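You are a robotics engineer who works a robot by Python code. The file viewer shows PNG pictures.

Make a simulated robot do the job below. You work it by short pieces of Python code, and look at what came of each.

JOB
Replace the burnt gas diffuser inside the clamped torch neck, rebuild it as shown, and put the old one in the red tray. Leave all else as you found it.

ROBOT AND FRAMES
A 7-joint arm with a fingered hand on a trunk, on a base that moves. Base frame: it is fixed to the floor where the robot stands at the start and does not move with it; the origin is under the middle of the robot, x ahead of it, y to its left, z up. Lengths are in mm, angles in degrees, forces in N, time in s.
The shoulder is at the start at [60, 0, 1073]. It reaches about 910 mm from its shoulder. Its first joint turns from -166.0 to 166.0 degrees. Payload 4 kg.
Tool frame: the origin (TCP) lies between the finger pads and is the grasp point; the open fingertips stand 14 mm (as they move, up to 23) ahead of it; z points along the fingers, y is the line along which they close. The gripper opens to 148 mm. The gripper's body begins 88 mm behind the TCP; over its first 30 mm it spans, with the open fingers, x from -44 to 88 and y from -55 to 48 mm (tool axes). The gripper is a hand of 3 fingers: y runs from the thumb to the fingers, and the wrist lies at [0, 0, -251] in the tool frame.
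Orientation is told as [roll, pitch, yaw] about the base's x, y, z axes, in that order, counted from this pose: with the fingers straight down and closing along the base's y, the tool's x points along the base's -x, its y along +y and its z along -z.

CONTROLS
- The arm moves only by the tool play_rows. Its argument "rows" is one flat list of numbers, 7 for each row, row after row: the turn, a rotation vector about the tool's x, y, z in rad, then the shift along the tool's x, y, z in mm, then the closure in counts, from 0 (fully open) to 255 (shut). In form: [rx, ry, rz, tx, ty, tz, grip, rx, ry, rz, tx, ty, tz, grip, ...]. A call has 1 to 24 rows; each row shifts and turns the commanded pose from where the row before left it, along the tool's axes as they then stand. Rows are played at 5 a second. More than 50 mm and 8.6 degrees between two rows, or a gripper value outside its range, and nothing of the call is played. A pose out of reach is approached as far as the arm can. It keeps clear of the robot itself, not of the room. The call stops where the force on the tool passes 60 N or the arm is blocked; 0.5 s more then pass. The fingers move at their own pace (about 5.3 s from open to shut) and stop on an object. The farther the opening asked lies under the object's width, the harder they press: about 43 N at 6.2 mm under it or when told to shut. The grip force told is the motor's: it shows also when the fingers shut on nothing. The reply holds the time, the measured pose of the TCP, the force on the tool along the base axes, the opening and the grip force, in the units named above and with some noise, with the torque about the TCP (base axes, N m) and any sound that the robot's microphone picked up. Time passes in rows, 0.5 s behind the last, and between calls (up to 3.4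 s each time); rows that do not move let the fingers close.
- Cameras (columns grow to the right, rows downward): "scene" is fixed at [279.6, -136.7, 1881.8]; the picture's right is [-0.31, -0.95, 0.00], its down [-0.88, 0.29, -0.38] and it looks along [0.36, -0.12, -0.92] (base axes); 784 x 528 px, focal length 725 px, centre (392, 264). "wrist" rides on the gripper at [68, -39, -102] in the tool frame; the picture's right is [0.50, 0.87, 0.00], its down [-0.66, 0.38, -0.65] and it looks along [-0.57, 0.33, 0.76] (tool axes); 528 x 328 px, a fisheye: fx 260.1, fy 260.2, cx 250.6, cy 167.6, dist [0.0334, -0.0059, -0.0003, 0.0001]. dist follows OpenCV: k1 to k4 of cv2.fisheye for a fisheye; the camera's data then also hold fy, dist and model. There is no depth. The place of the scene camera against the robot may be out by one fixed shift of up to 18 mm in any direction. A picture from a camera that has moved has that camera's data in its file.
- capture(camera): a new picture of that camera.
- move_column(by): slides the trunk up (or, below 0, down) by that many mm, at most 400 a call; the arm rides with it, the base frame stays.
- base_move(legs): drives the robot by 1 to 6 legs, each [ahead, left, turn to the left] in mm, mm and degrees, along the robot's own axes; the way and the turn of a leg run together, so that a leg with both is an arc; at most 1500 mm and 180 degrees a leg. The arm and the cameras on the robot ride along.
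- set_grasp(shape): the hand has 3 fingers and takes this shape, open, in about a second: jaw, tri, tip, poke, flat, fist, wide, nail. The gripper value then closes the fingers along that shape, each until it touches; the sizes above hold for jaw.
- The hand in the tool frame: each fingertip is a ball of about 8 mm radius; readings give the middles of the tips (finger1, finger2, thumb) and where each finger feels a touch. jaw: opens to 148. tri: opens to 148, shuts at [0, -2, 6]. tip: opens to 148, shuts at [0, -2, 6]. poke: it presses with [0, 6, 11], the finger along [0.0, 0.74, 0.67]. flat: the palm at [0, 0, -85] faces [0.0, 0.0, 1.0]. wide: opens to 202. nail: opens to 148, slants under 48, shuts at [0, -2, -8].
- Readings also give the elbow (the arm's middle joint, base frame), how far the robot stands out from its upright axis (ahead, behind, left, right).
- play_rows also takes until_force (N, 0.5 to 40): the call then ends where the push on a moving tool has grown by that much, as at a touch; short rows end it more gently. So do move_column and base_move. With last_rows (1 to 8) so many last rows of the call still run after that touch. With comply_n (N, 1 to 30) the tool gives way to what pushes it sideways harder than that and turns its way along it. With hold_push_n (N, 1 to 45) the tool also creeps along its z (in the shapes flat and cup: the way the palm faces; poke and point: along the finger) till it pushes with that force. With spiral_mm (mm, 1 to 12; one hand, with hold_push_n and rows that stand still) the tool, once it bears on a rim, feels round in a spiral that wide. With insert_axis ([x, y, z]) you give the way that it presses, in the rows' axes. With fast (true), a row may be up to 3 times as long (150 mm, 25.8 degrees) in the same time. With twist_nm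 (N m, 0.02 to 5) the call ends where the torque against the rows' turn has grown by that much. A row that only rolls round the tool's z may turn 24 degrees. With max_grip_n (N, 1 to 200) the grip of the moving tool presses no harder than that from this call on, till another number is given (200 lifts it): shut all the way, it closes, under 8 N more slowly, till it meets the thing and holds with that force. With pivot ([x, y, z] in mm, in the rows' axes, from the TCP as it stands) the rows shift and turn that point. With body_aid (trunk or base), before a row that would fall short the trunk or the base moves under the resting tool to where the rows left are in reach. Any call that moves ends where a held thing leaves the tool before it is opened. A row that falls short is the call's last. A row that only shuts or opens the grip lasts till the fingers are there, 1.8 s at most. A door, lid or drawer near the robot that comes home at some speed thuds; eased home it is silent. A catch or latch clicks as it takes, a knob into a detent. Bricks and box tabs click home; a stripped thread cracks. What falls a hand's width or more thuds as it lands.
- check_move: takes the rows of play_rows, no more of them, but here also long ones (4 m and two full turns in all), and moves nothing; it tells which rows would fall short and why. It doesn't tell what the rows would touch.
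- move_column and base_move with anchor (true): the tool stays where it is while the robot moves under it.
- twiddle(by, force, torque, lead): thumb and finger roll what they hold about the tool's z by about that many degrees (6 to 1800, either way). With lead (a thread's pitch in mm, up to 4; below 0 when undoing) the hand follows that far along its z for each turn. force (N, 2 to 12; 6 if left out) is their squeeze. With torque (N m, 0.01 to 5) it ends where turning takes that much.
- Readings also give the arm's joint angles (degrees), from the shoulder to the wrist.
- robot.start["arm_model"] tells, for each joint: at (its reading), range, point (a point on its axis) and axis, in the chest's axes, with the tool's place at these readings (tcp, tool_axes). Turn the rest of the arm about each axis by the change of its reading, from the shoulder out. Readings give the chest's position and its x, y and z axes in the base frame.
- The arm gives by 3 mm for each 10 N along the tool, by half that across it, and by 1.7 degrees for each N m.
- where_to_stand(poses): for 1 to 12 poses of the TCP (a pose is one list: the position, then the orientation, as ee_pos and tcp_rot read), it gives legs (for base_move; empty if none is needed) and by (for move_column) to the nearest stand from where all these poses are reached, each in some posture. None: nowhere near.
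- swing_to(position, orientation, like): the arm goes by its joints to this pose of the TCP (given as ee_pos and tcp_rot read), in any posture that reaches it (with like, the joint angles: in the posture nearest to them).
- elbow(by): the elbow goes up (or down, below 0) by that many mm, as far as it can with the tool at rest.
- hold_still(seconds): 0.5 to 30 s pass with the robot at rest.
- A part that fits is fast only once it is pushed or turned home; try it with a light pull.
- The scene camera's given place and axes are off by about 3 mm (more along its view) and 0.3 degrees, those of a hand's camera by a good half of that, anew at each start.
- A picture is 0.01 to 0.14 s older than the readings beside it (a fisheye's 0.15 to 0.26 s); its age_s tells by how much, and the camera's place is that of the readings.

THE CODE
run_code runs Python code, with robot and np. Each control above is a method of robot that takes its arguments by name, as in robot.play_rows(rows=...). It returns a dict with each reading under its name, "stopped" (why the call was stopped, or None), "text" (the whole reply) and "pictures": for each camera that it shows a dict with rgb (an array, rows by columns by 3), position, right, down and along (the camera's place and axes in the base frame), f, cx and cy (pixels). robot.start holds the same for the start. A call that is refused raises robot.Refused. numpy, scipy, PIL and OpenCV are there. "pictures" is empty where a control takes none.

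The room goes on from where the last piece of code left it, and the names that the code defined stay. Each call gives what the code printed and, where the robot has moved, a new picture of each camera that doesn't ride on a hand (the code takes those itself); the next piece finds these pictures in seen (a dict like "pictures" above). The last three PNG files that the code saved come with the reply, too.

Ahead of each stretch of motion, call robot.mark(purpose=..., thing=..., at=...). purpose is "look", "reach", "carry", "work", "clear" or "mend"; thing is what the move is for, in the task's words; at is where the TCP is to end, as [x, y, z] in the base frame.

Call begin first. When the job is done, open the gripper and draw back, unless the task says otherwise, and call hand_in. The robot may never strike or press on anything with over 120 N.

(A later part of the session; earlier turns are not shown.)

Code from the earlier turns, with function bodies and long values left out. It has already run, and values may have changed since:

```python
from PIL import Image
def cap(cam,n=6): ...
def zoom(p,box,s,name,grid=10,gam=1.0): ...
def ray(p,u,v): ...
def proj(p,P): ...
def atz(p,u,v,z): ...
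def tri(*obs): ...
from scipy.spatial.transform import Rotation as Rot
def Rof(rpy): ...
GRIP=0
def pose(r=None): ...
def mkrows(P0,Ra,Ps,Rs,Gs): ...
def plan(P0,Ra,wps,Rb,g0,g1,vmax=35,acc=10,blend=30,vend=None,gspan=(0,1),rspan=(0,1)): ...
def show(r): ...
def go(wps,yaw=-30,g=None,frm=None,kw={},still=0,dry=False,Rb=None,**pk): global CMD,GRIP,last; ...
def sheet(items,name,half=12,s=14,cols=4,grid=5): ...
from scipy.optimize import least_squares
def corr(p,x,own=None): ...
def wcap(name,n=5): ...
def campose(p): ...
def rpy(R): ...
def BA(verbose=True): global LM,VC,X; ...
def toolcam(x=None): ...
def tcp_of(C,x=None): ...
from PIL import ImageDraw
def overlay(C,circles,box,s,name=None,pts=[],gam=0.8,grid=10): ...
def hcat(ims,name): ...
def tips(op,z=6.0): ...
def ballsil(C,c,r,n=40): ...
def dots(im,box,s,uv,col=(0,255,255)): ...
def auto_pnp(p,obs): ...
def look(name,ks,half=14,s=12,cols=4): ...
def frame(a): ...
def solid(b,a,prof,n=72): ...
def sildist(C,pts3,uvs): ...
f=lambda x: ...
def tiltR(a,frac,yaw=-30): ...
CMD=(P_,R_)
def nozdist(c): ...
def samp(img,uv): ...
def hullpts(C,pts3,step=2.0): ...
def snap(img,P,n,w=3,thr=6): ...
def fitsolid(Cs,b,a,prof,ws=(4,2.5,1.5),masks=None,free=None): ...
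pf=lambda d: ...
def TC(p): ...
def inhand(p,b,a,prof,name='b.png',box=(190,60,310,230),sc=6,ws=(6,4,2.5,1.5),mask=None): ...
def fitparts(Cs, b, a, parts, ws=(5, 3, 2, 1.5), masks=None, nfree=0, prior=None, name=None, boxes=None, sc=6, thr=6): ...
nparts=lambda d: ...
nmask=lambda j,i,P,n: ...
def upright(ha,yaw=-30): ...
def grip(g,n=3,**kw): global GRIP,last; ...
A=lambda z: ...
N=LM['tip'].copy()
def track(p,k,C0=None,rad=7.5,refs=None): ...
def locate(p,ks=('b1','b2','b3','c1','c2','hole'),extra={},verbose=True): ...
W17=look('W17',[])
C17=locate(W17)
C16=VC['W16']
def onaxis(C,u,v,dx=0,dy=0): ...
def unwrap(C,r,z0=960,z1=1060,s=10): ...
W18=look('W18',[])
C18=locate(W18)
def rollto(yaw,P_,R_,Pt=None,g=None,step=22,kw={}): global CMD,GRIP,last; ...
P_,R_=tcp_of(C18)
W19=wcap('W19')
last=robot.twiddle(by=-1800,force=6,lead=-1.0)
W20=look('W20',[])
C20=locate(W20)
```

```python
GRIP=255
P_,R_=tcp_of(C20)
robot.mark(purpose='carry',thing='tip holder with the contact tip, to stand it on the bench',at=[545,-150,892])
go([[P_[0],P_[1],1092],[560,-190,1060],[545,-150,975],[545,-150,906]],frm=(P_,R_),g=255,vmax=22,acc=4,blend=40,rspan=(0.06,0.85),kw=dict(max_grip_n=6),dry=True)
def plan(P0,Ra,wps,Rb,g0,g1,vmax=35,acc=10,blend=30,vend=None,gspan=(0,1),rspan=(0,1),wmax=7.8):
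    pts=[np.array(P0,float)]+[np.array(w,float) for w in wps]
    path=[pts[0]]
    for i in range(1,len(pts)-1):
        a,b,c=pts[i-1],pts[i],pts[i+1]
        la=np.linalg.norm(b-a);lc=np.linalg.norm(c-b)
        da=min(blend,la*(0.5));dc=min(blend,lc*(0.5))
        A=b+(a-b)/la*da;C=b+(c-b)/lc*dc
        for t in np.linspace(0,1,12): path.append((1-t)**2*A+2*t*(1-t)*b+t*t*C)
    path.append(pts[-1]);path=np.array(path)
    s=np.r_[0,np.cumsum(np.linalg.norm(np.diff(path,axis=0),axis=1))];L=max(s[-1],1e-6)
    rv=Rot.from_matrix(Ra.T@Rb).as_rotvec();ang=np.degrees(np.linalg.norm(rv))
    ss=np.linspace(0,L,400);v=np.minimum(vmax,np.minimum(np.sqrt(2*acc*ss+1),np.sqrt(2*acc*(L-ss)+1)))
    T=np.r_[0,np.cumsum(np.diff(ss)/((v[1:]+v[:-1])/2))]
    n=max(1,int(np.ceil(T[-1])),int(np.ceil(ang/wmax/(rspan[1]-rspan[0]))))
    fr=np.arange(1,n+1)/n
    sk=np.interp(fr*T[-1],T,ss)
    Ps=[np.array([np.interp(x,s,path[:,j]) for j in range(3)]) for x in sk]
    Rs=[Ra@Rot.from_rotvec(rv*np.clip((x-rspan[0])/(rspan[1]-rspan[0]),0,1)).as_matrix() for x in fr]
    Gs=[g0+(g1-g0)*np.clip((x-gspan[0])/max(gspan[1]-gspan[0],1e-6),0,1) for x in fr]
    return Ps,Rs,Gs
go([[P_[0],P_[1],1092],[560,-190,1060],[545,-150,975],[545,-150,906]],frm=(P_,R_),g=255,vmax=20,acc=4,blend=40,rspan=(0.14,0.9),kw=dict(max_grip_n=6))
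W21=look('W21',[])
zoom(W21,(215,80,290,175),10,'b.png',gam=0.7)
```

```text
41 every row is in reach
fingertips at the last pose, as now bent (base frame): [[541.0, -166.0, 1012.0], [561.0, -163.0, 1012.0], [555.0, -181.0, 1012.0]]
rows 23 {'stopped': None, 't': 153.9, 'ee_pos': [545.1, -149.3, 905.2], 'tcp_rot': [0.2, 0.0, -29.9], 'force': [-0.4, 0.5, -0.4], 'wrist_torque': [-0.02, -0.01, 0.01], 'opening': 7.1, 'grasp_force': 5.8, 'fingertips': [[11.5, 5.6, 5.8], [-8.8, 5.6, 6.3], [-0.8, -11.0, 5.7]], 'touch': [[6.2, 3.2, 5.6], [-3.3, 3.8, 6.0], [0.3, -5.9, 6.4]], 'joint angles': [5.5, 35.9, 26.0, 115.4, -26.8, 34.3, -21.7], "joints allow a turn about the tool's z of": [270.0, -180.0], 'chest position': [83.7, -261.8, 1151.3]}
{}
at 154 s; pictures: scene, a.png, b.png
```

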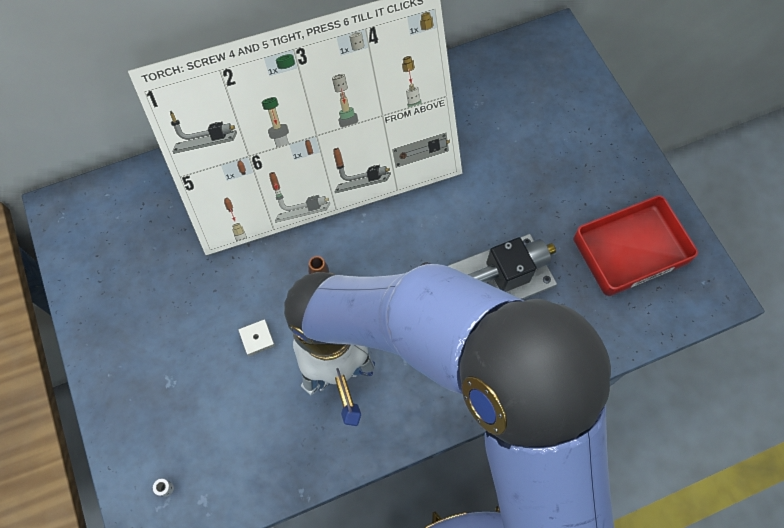

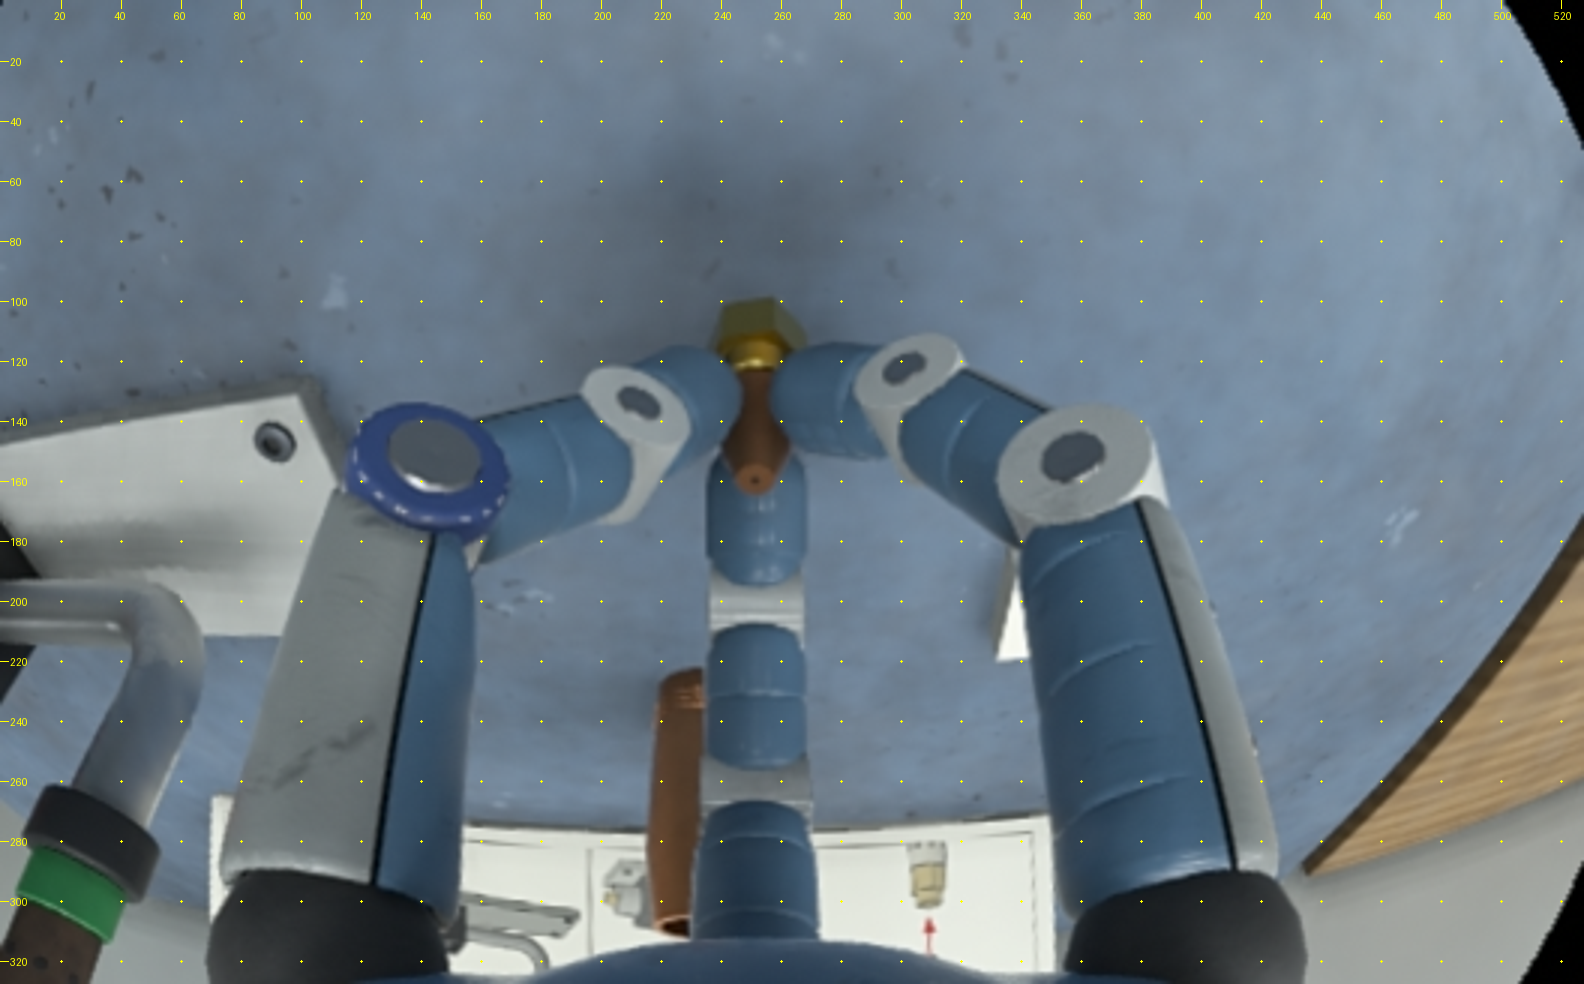

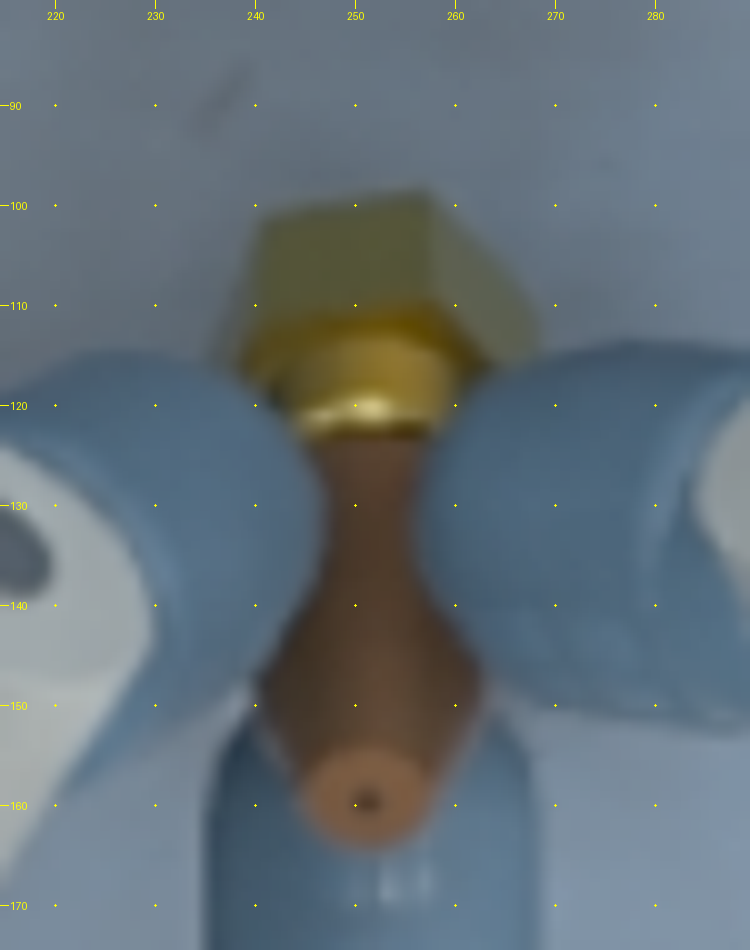

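```python
go([545,-150,887],vmax=2.5,acc=2,kw=dict(until_force=2.0))
W22=look('W22',[])
zoom(W22,(215,80,290,175),10,'b.png',gam=0.7)
```

```text
rows 9 {'stopped': "stopped in row 9: the force on the tool changed by as much as was asked; the commanded pose now lies on the row's line, as far along as the tool got", 't': 156.3, 'ee_pos': [545.7, -149.0, 888.5], 'tcp_rot': [0.3, -0.1, -29.9], 'force': [-0.6, 0.9, 0.7], 'wrist_torque': [-0.01, 0.01, 0.01], 'opening': 7.6, 'grasp_force': 5.7, 'fingertips': [[10.3, 5.9, 5.5], [-11.0, 5.9, 5.5], [-0.8, -11.0, 5.7]], 'touch': [[6.1, 3.5, 5.6], [-4.4, 2.7, 5.0], [-0.9, -6.5, 5.1]], 'joint angles': [4.2, 38.1, 24.3, 115.2, -28.2, 32.2, -20.6], "joints allow a turn about the tool's z of": [270.0, -180.0], 'chest position': [83.7, -261.8, 1151.3], 'stopped in row 9': "the force on the tool changed by as much as was asked; the commanded pose now lies on the row's line, as far along as the tool got"}
{}
at 156 s; pictures: scene, a.png, b.png
```

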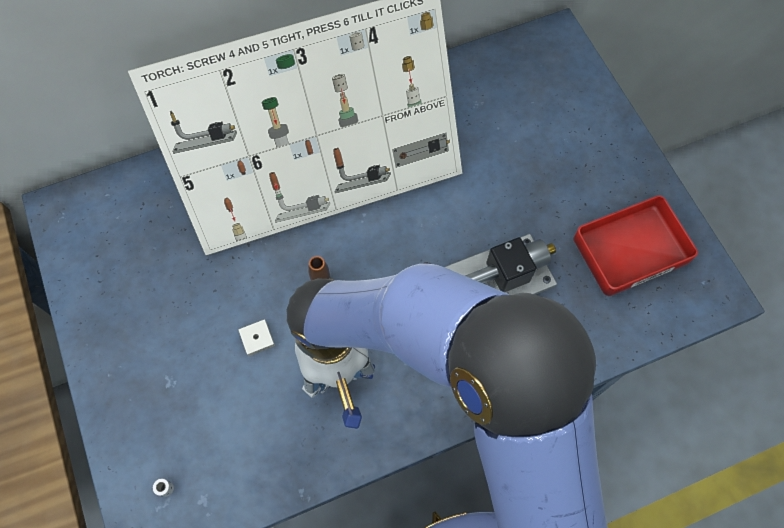

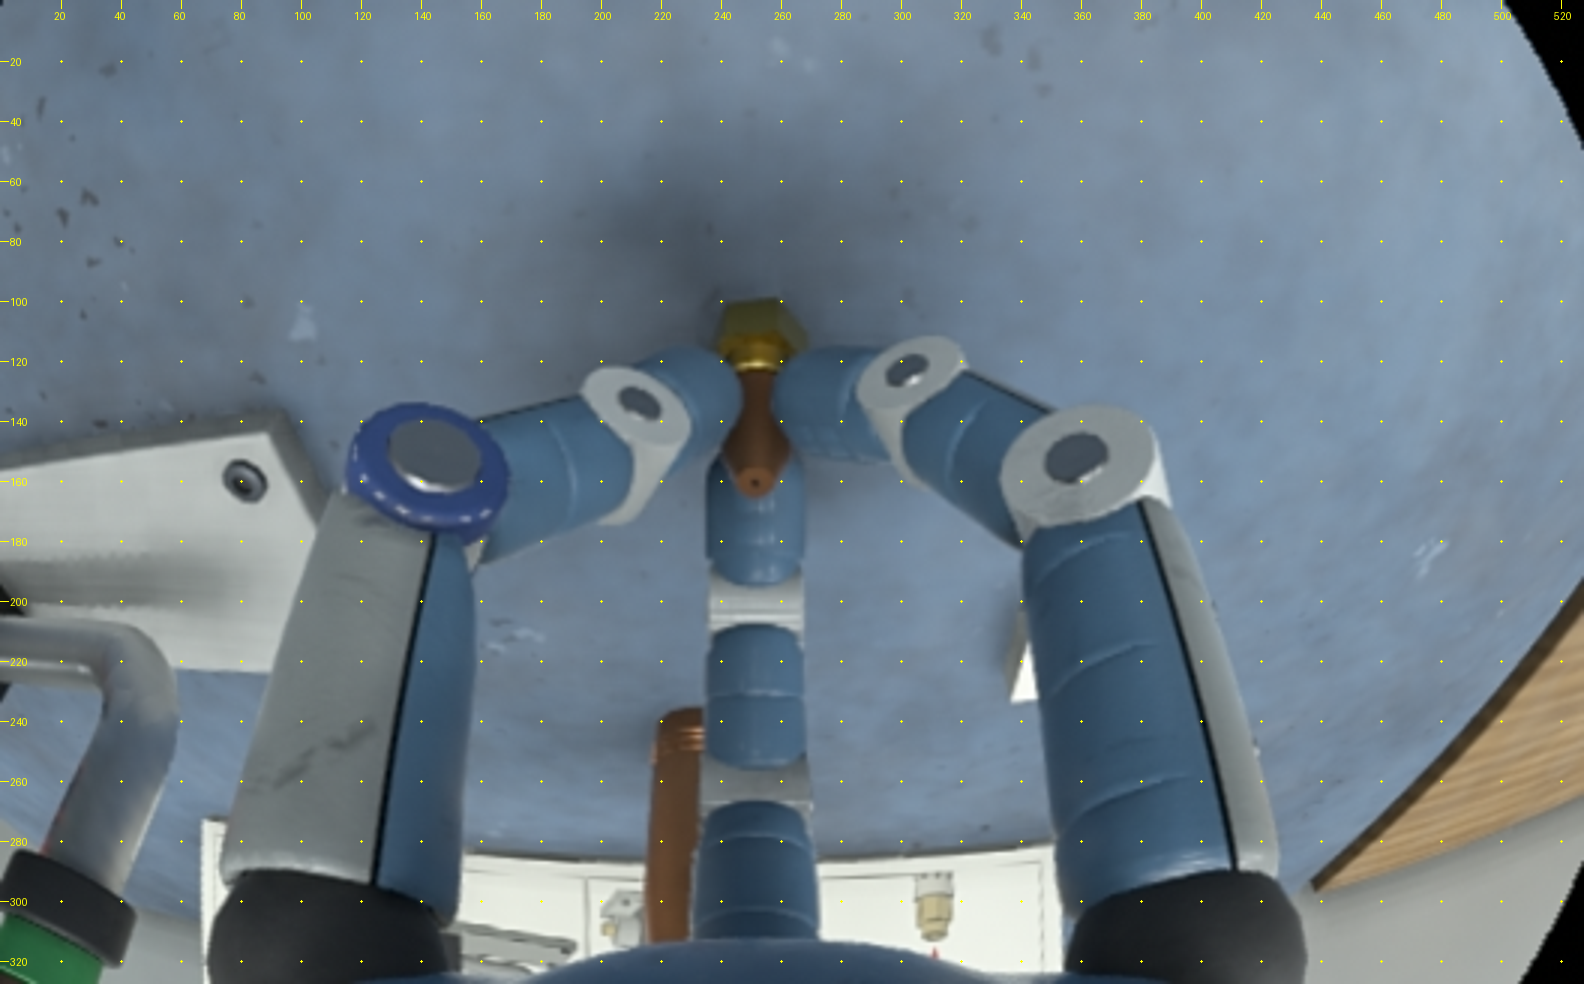

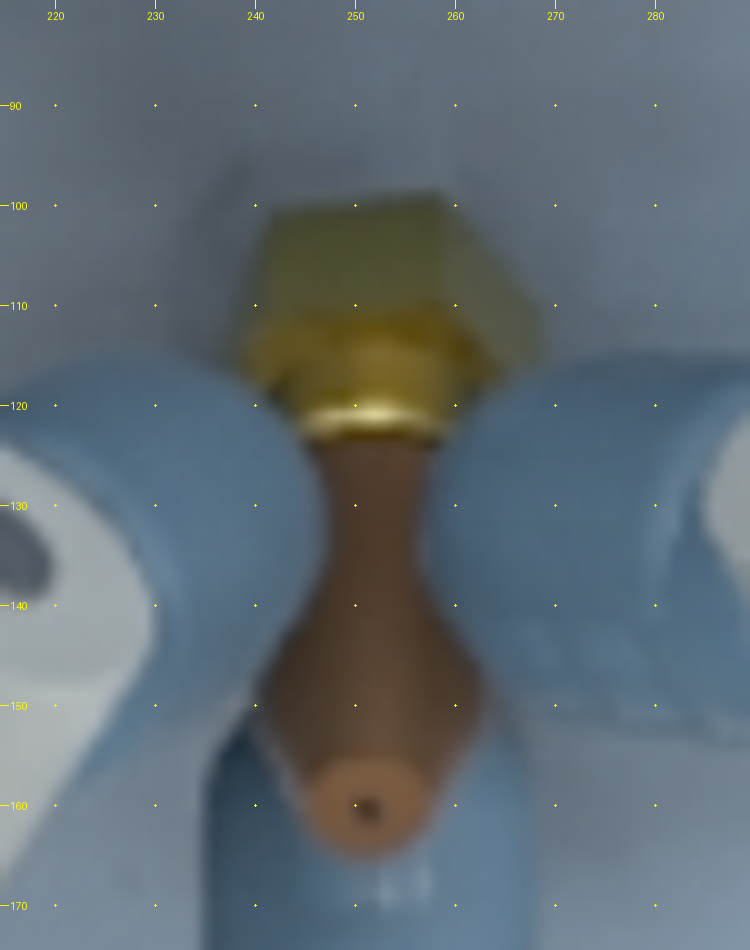

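```python
robot.mark(purpose='clear',thing='tip holder standing on the bench',at=[545.5,-149,940])
grip(200,1)
W23=wcap('W23');HOLD_POSE=(np.mean([pose(W22['r'])[0],campose(W22)[0],campose(W23)[0]],0),Rof([0.2,0,-29.9]));print(HOLD_POSE[0])
assert last['opening']>25
robot.mark(purpose='reach',thing='burnt gas diffuser',at=[N[0],N[1],1003])
p0=HOLD_POSE[0]
go([[p0[0],p0[1],975],[570,-215,1052],[N[0]-3,N[1]+8,1056],[N[0],N[1],1038]],frm=HOLD_POSE,g=195,vmax=26,acc=5,blend=45)
W24=look('W24',[]);C24=locate(W24)
hcat([zoom(W23,(215,80,290,175),9,None,gam=0.7),zoom(W24,(215,55,290,150),9,None,gam=0.7)],'b.png')
```

```text
{'stopped': None, 't': 157.7, 'ee_pos': [545.7, -149.1, 888.2], 'tcp_rot': [0.3, -0.1, -29.9], 'force': [0.1, 0.3, -0.5], 'mean force': [0.25, 0.05, 0.47], 'wrist_torque': [0.05, 0.0, 0.01], 'opening': 31.7, 'grasp_force': 0.1, 'fingertips': [[20.6, 12.1, 5.3], [-20.8, 11.7, 5.8], [0.0, -24.2, 6.4]], 'joint angles': [4.2, 38.1, 24.3, 115.2, -28.3, 32.1, -20.6], "joints allow a turn about the tool's z of": [270.0, -180.0], 'chest position': [83.7, -261.7, 1151.3]}
[ 545.91 -149.24  889.69]
rows 16 {'stopped': None, 't': 161.4, 'ee_pos': [605.0, -299.5, 1036.7], 'tcp_rot': [-0.1, 0.0, -29.9], 'force': [0.2, -0.4, -0.5], 'wrist_torque': [-0.03, -0.02, 0.05], 'opening': 33.2, 'grasp_force': 0.0, 'fingertips': [[22.0, 12.1, 5.9], [-22.8, 12.2, 6.2], [-0.4, -25.3, 6.3]], 'joint angles': [26.9, 27.6, 29.5, 99.7, -15.9, 56.9, -51.8], "joints allow a turn about the tool's z of": [280.0, -150.0], 'chest position': [83.8, -261.8, 1151.3]}
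{}
located [ 604.62 -298.55 1037.66] [ -0.11   0.06 -29.88] ['b1', 'b2', 'b3', 'c1', 'c2', 'hole'] maxres 0.1425
at 161 s; pictures: scene, a.png, b.png
```

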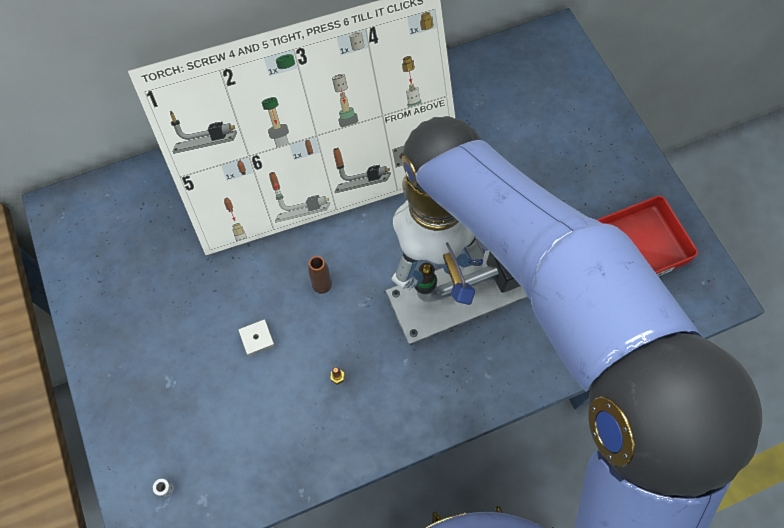

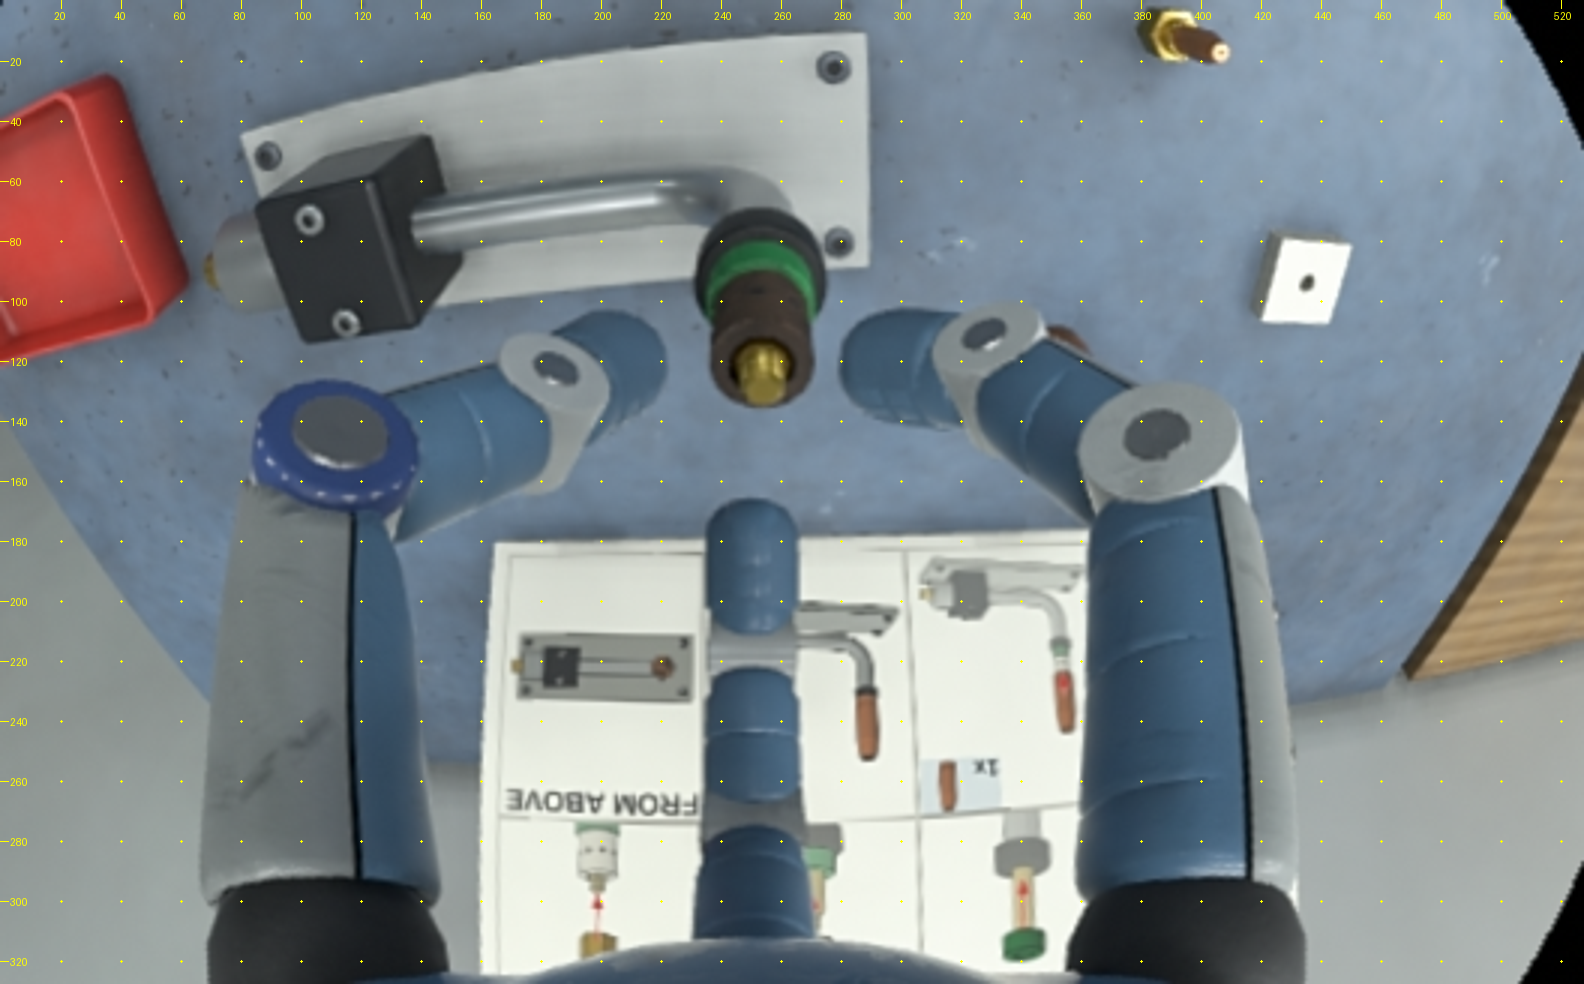

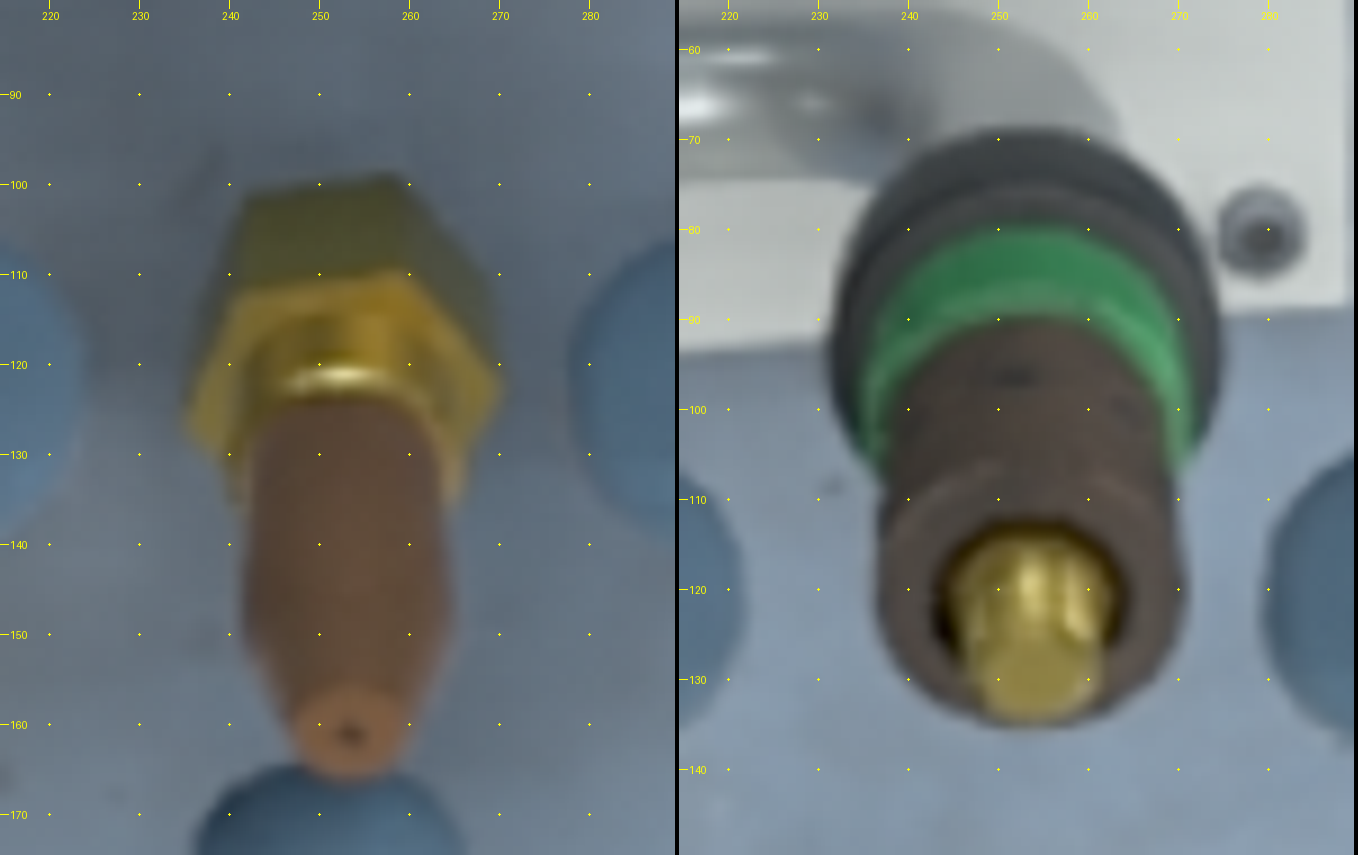

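```python
print(onaxis(C24,253.7,120.8),onaxis(C24,254,129.5),onaxis(C24,253.2,89.3,-10.3),onaxis(C24,253.2,79.5,-12.3))
P_,R_=tcp_of(C24)
go([N[0],N[1],1004],frm=(P_,R_),g=204,vmax=10,acc=4)
W25=wcap('W25');C25=locate(W25)
P_,R_=tcp_of(C25)
assert np.linalg.norm((P_-N)[:2])<1.8
grip(255,1,max_grip_n=6)
W26=look('W26',[]);C26=locate(W26)
hcat([zoom(W25,(205,80,300,195),8,None,gam=0.7),zoom(W26,(205,80,300,195),8,None,gam=0.7)],'b.png')
```

```text
(np.float64(1006.7), np.float64(-0.12)) (np.float64(1016.24), np.float64(-0.02)) (np.float64(984.2), np.float64(-0.37)) (np.float64(972.12), np.float64(-0.19))
rows 6 {'stopped': None, 't': 162.8, 'ee_pos': [608.2, -294.9, 1003.0], 'tcp_rot': [-0.1, 0.0, -29.9], 'force': [0.9, -0.1, -0.2], 'wrist_torque': [-0.01, 0.0, -0.03], 'opening': 29.7, 'grasp_force': 0.1, 'fingertips': [[20.2, 11.5, 6.1], [-20.7, 11.5, 6.0], [-0.5, -22.6, 5.9]], 'joint angles': [25.4, 30.6, 28.2, 101.4, -17.8, 52.5, -50.0], "joints allow a turn about the tool's z of": [280.0, -150.0], 'chest position': [83.7, -261.8, 1151.3]}
located [ 606.82 -295.27 1005.48] [ -0.15  -0.07 -29.9 ] ['b1', 'b2', 'b3', 'c1', 'c2', 'hole'] maxres 0.15
{'stopped': None, 't': 164.2, 'ee_pos': [608.3, -295.2, 1003.0], 'tcp_rot': [-0.1, -0.1, -29.9], 'force': [-0.9, -1.1, 0.0], 'mean force': [-0.21, -0.85, 0.25], 'wrist_torque': [-0.04, 0.01, 0.0], 'opening': 16.2, 'grasp_force': 4.2, 'fingertips': [[13.5, 8.3, 4.5], [-12.2, 9.0, 5.7], [-0.2, -15.3, 5.9]], 'touch': [[9.4, 4.2, 5.1], [-8.5, 6.5, 5.7], [-0.9, -10.9, 5.8]], 'joint angles': [25.4, 30.6, 28.2, 101.4, -17.9, 52.5, -50.0], "joints allow a turn about the tool's z of": [280.0, -150.0], 'chest position': [83.7, -262.0, 1151.3]}
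{}
located [ 606.91 -295.78 1004.35] [ -0.17  -0.09 -29.91] ['b1', 'b2', 'b3', 'c1', 'c2', 'hole'] maxres 0.1375
at 164 s; pictures: scene, a.png, b.png
```

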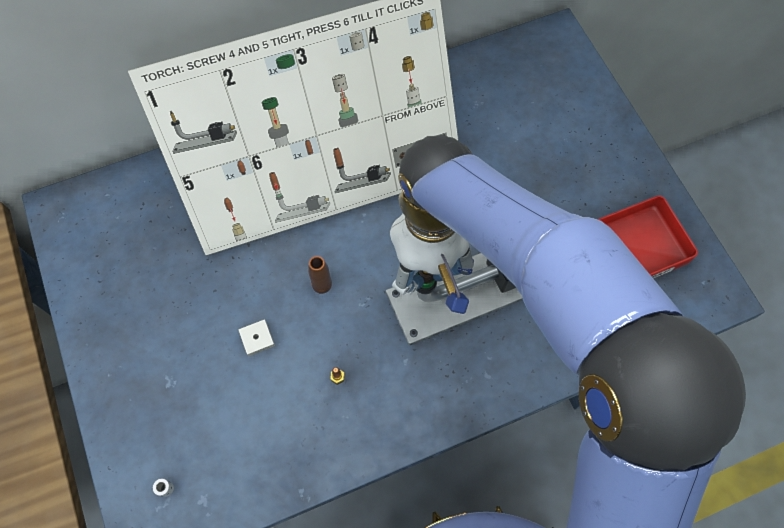

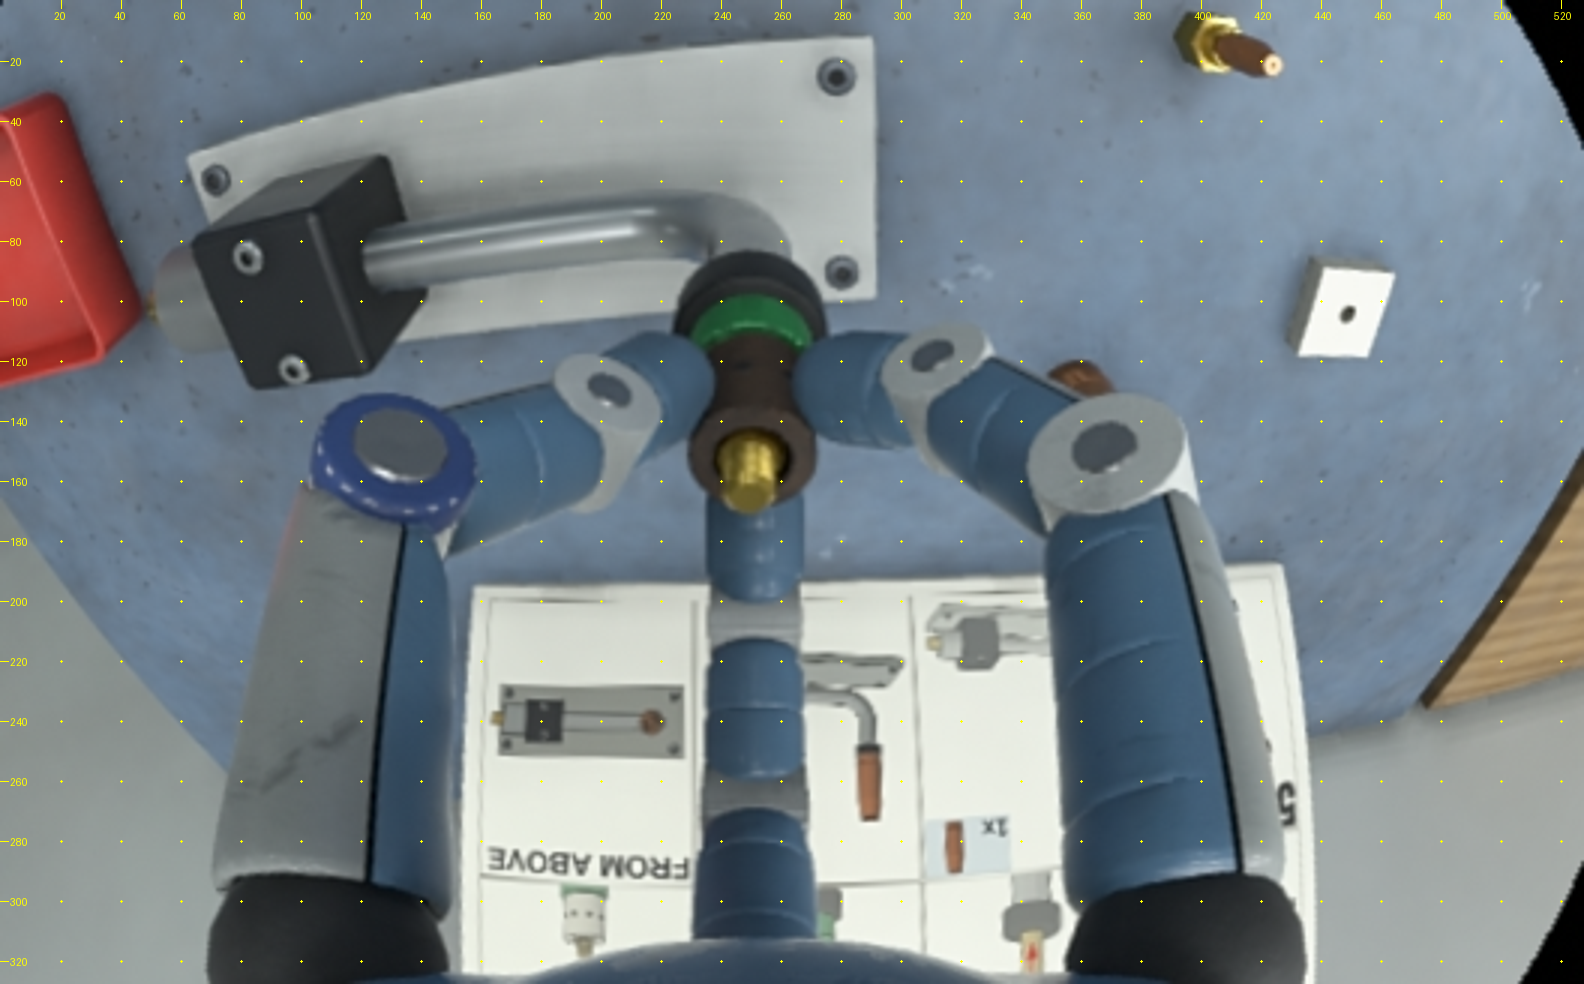

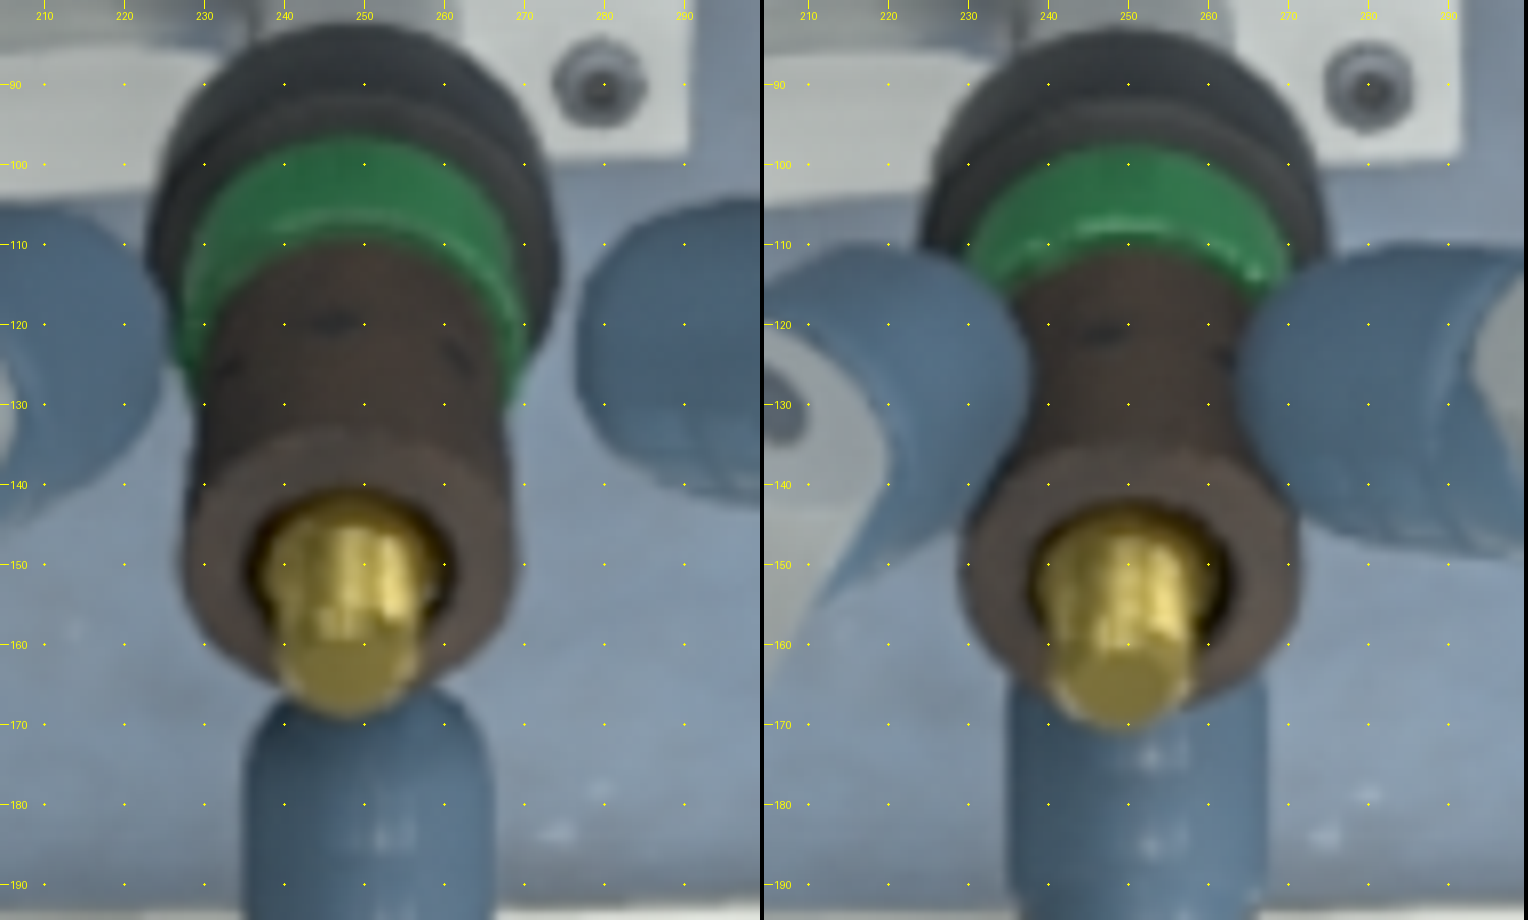

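```python
tc=np.array([atz(VC['S'],*uv,882) for uv in[(577,228),(661,193),(699,254),(610,291)]]);print(tc,tc.mean(0))
print(tri((VC['S'],612,287.5),(VC['W15'],48,20.5)),tri((VC['S'],579,228.5),(VC['W15'],62.5,92)))
robot.mark(purpose='carry',thing='burnt gas diffuser, to the red tray',at=[588,-633,874])
go([CMD[0][0]-0.3,CMD[0][1]-0.6,1050],vmax=8,acc=2.5)
W27=look('W27',[]);C27=locate(W27)
zoom(W27,(205,55,300,180),8,'b.png',gam=0.7)
```

```text
[[ 645.28 -556.58  882.  ]
 [ 659.81 -703.5   882.  ]
 [ 549.72 -711.54  882.  ]
 [ 537.31 -561.28  882.  ]] [ 598.03 -633.22  882.  ]
(array([ 546.34, -577.98,  850.02]), [3.491297908430307, 3.4912979084300866]) (array([ 643.39, -558.11,  884.46]), [0.6582516475931545, 0.6582516475929153])
rows 9 {'stopped': None, 't': 166.3, 'ee_pos': [606.9, -297.2, 1049.3], 'tcp_rot': [-0.1, -0.1, -29.9], 'force': [-0.1, -0.3, -0.2], 'wrist_torque': [0.0, -0.01, 0.04], 'opening': 14.5, 'grasp_force': 4.1, 'fingertips': [[14.4, 7.7, 6.5], [-14.6, 8.0, 6.5], [0.0, -16.0, 6.8]], 'touch': [[8.2, 4.8, 5.9], [-8.1, 6.5, 6.4], [-0.7, -10.9, 6.4]], 'joint angles': [26.6, 26.6, 29.6, 98.5, -15.1, 58.8, -52.2], "joints allow a turn about the tool's z of": [280.0, -150.0], 'chest position': [83.7, -261.7, 1151.3]}
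{}
located [ 606.41 -296.2  1049.14] [ -0.12  -0.01 -29.92] ['b1', 'b2', 'b3', 'c1', 'c2', 'hole'] maxres 0.1325
at 166 s; pictures: scene, a.png, b.png
```

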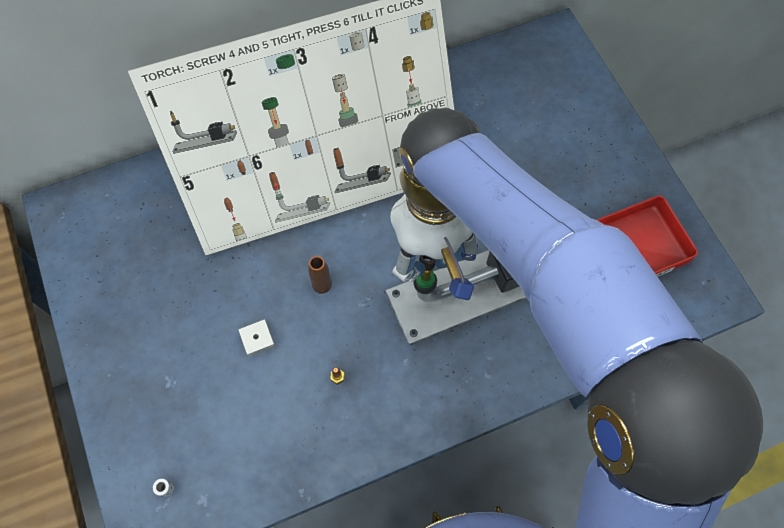

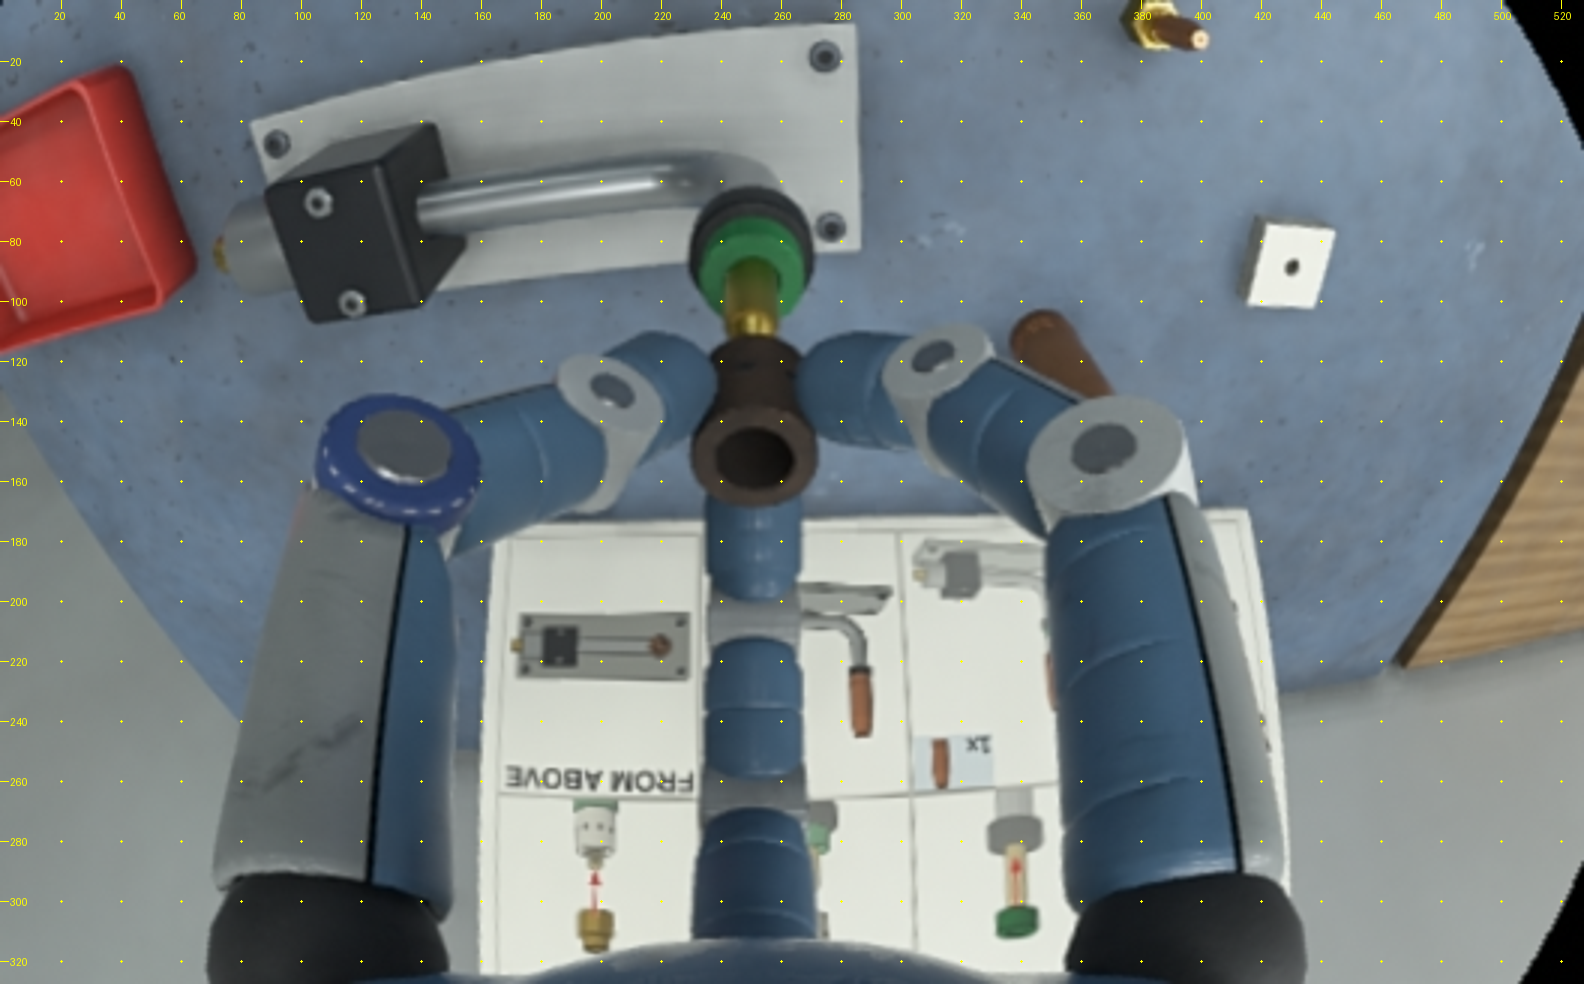

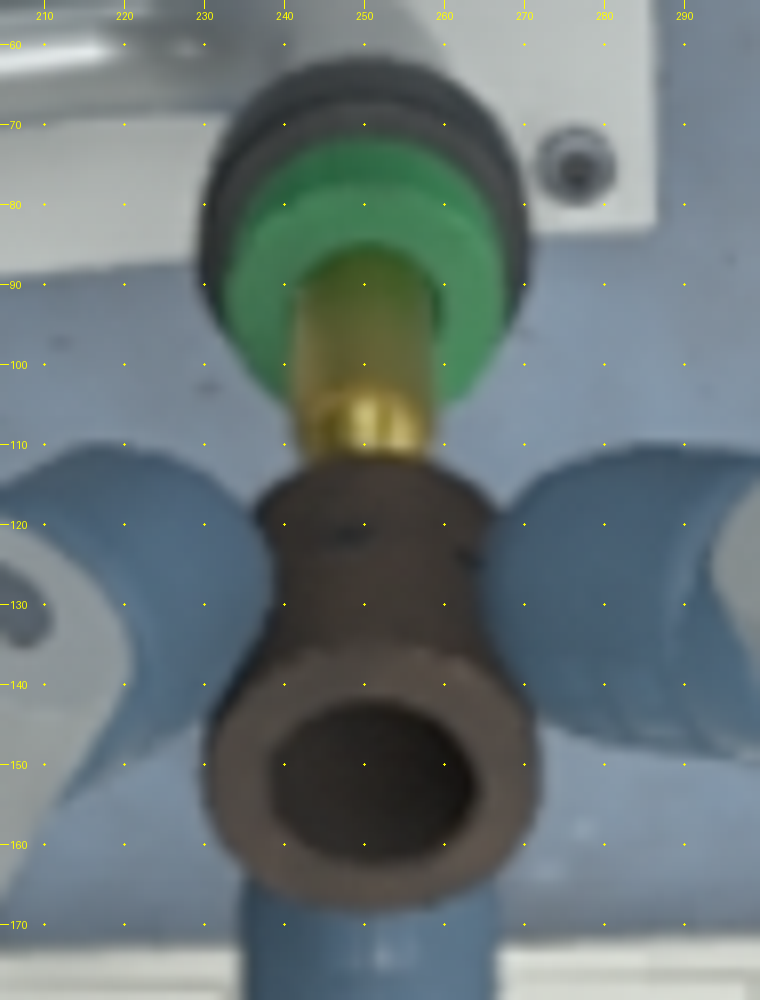

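```python
go([[600,-430,1052],[589,-635,985],[589,-635,903]],vmax=32,acc=6,blend=70)
W28=look('W28',[])
```

```text
rows 19 {'stopped': None, 't': 170.5, 'ee_pos': [589.6, -633.5, 901.9], 'tcp_rot': [-0.2, 0.0, -30.3], 'force': [0.5, 0.3, 0.2], 'wrist_torque': [0.01, 0.01, -0.02], 'opening': 15.4, 'grasp_force': 5.2, 'fingertips': [[13.7, 8.1, 5.9], [-14.4, 7.0, 6.4], [0.3, -16.3, 5.7]], 'touch': [[8.1, 5.3, 6.0], [-9.4, 4.5, 6.4], [-0.8, -9.2, 6.5]], 'joint angles': [51.0, 56.7, 20.2, 71.4, -20.6, 55.4, -87.4], "joints allow a turn about the tool's z of": [300.0, -100.0], 'chest position': [84.9, -262.4, 1151.5]}
{}
at 170 s; pictures: scene, a.png
```

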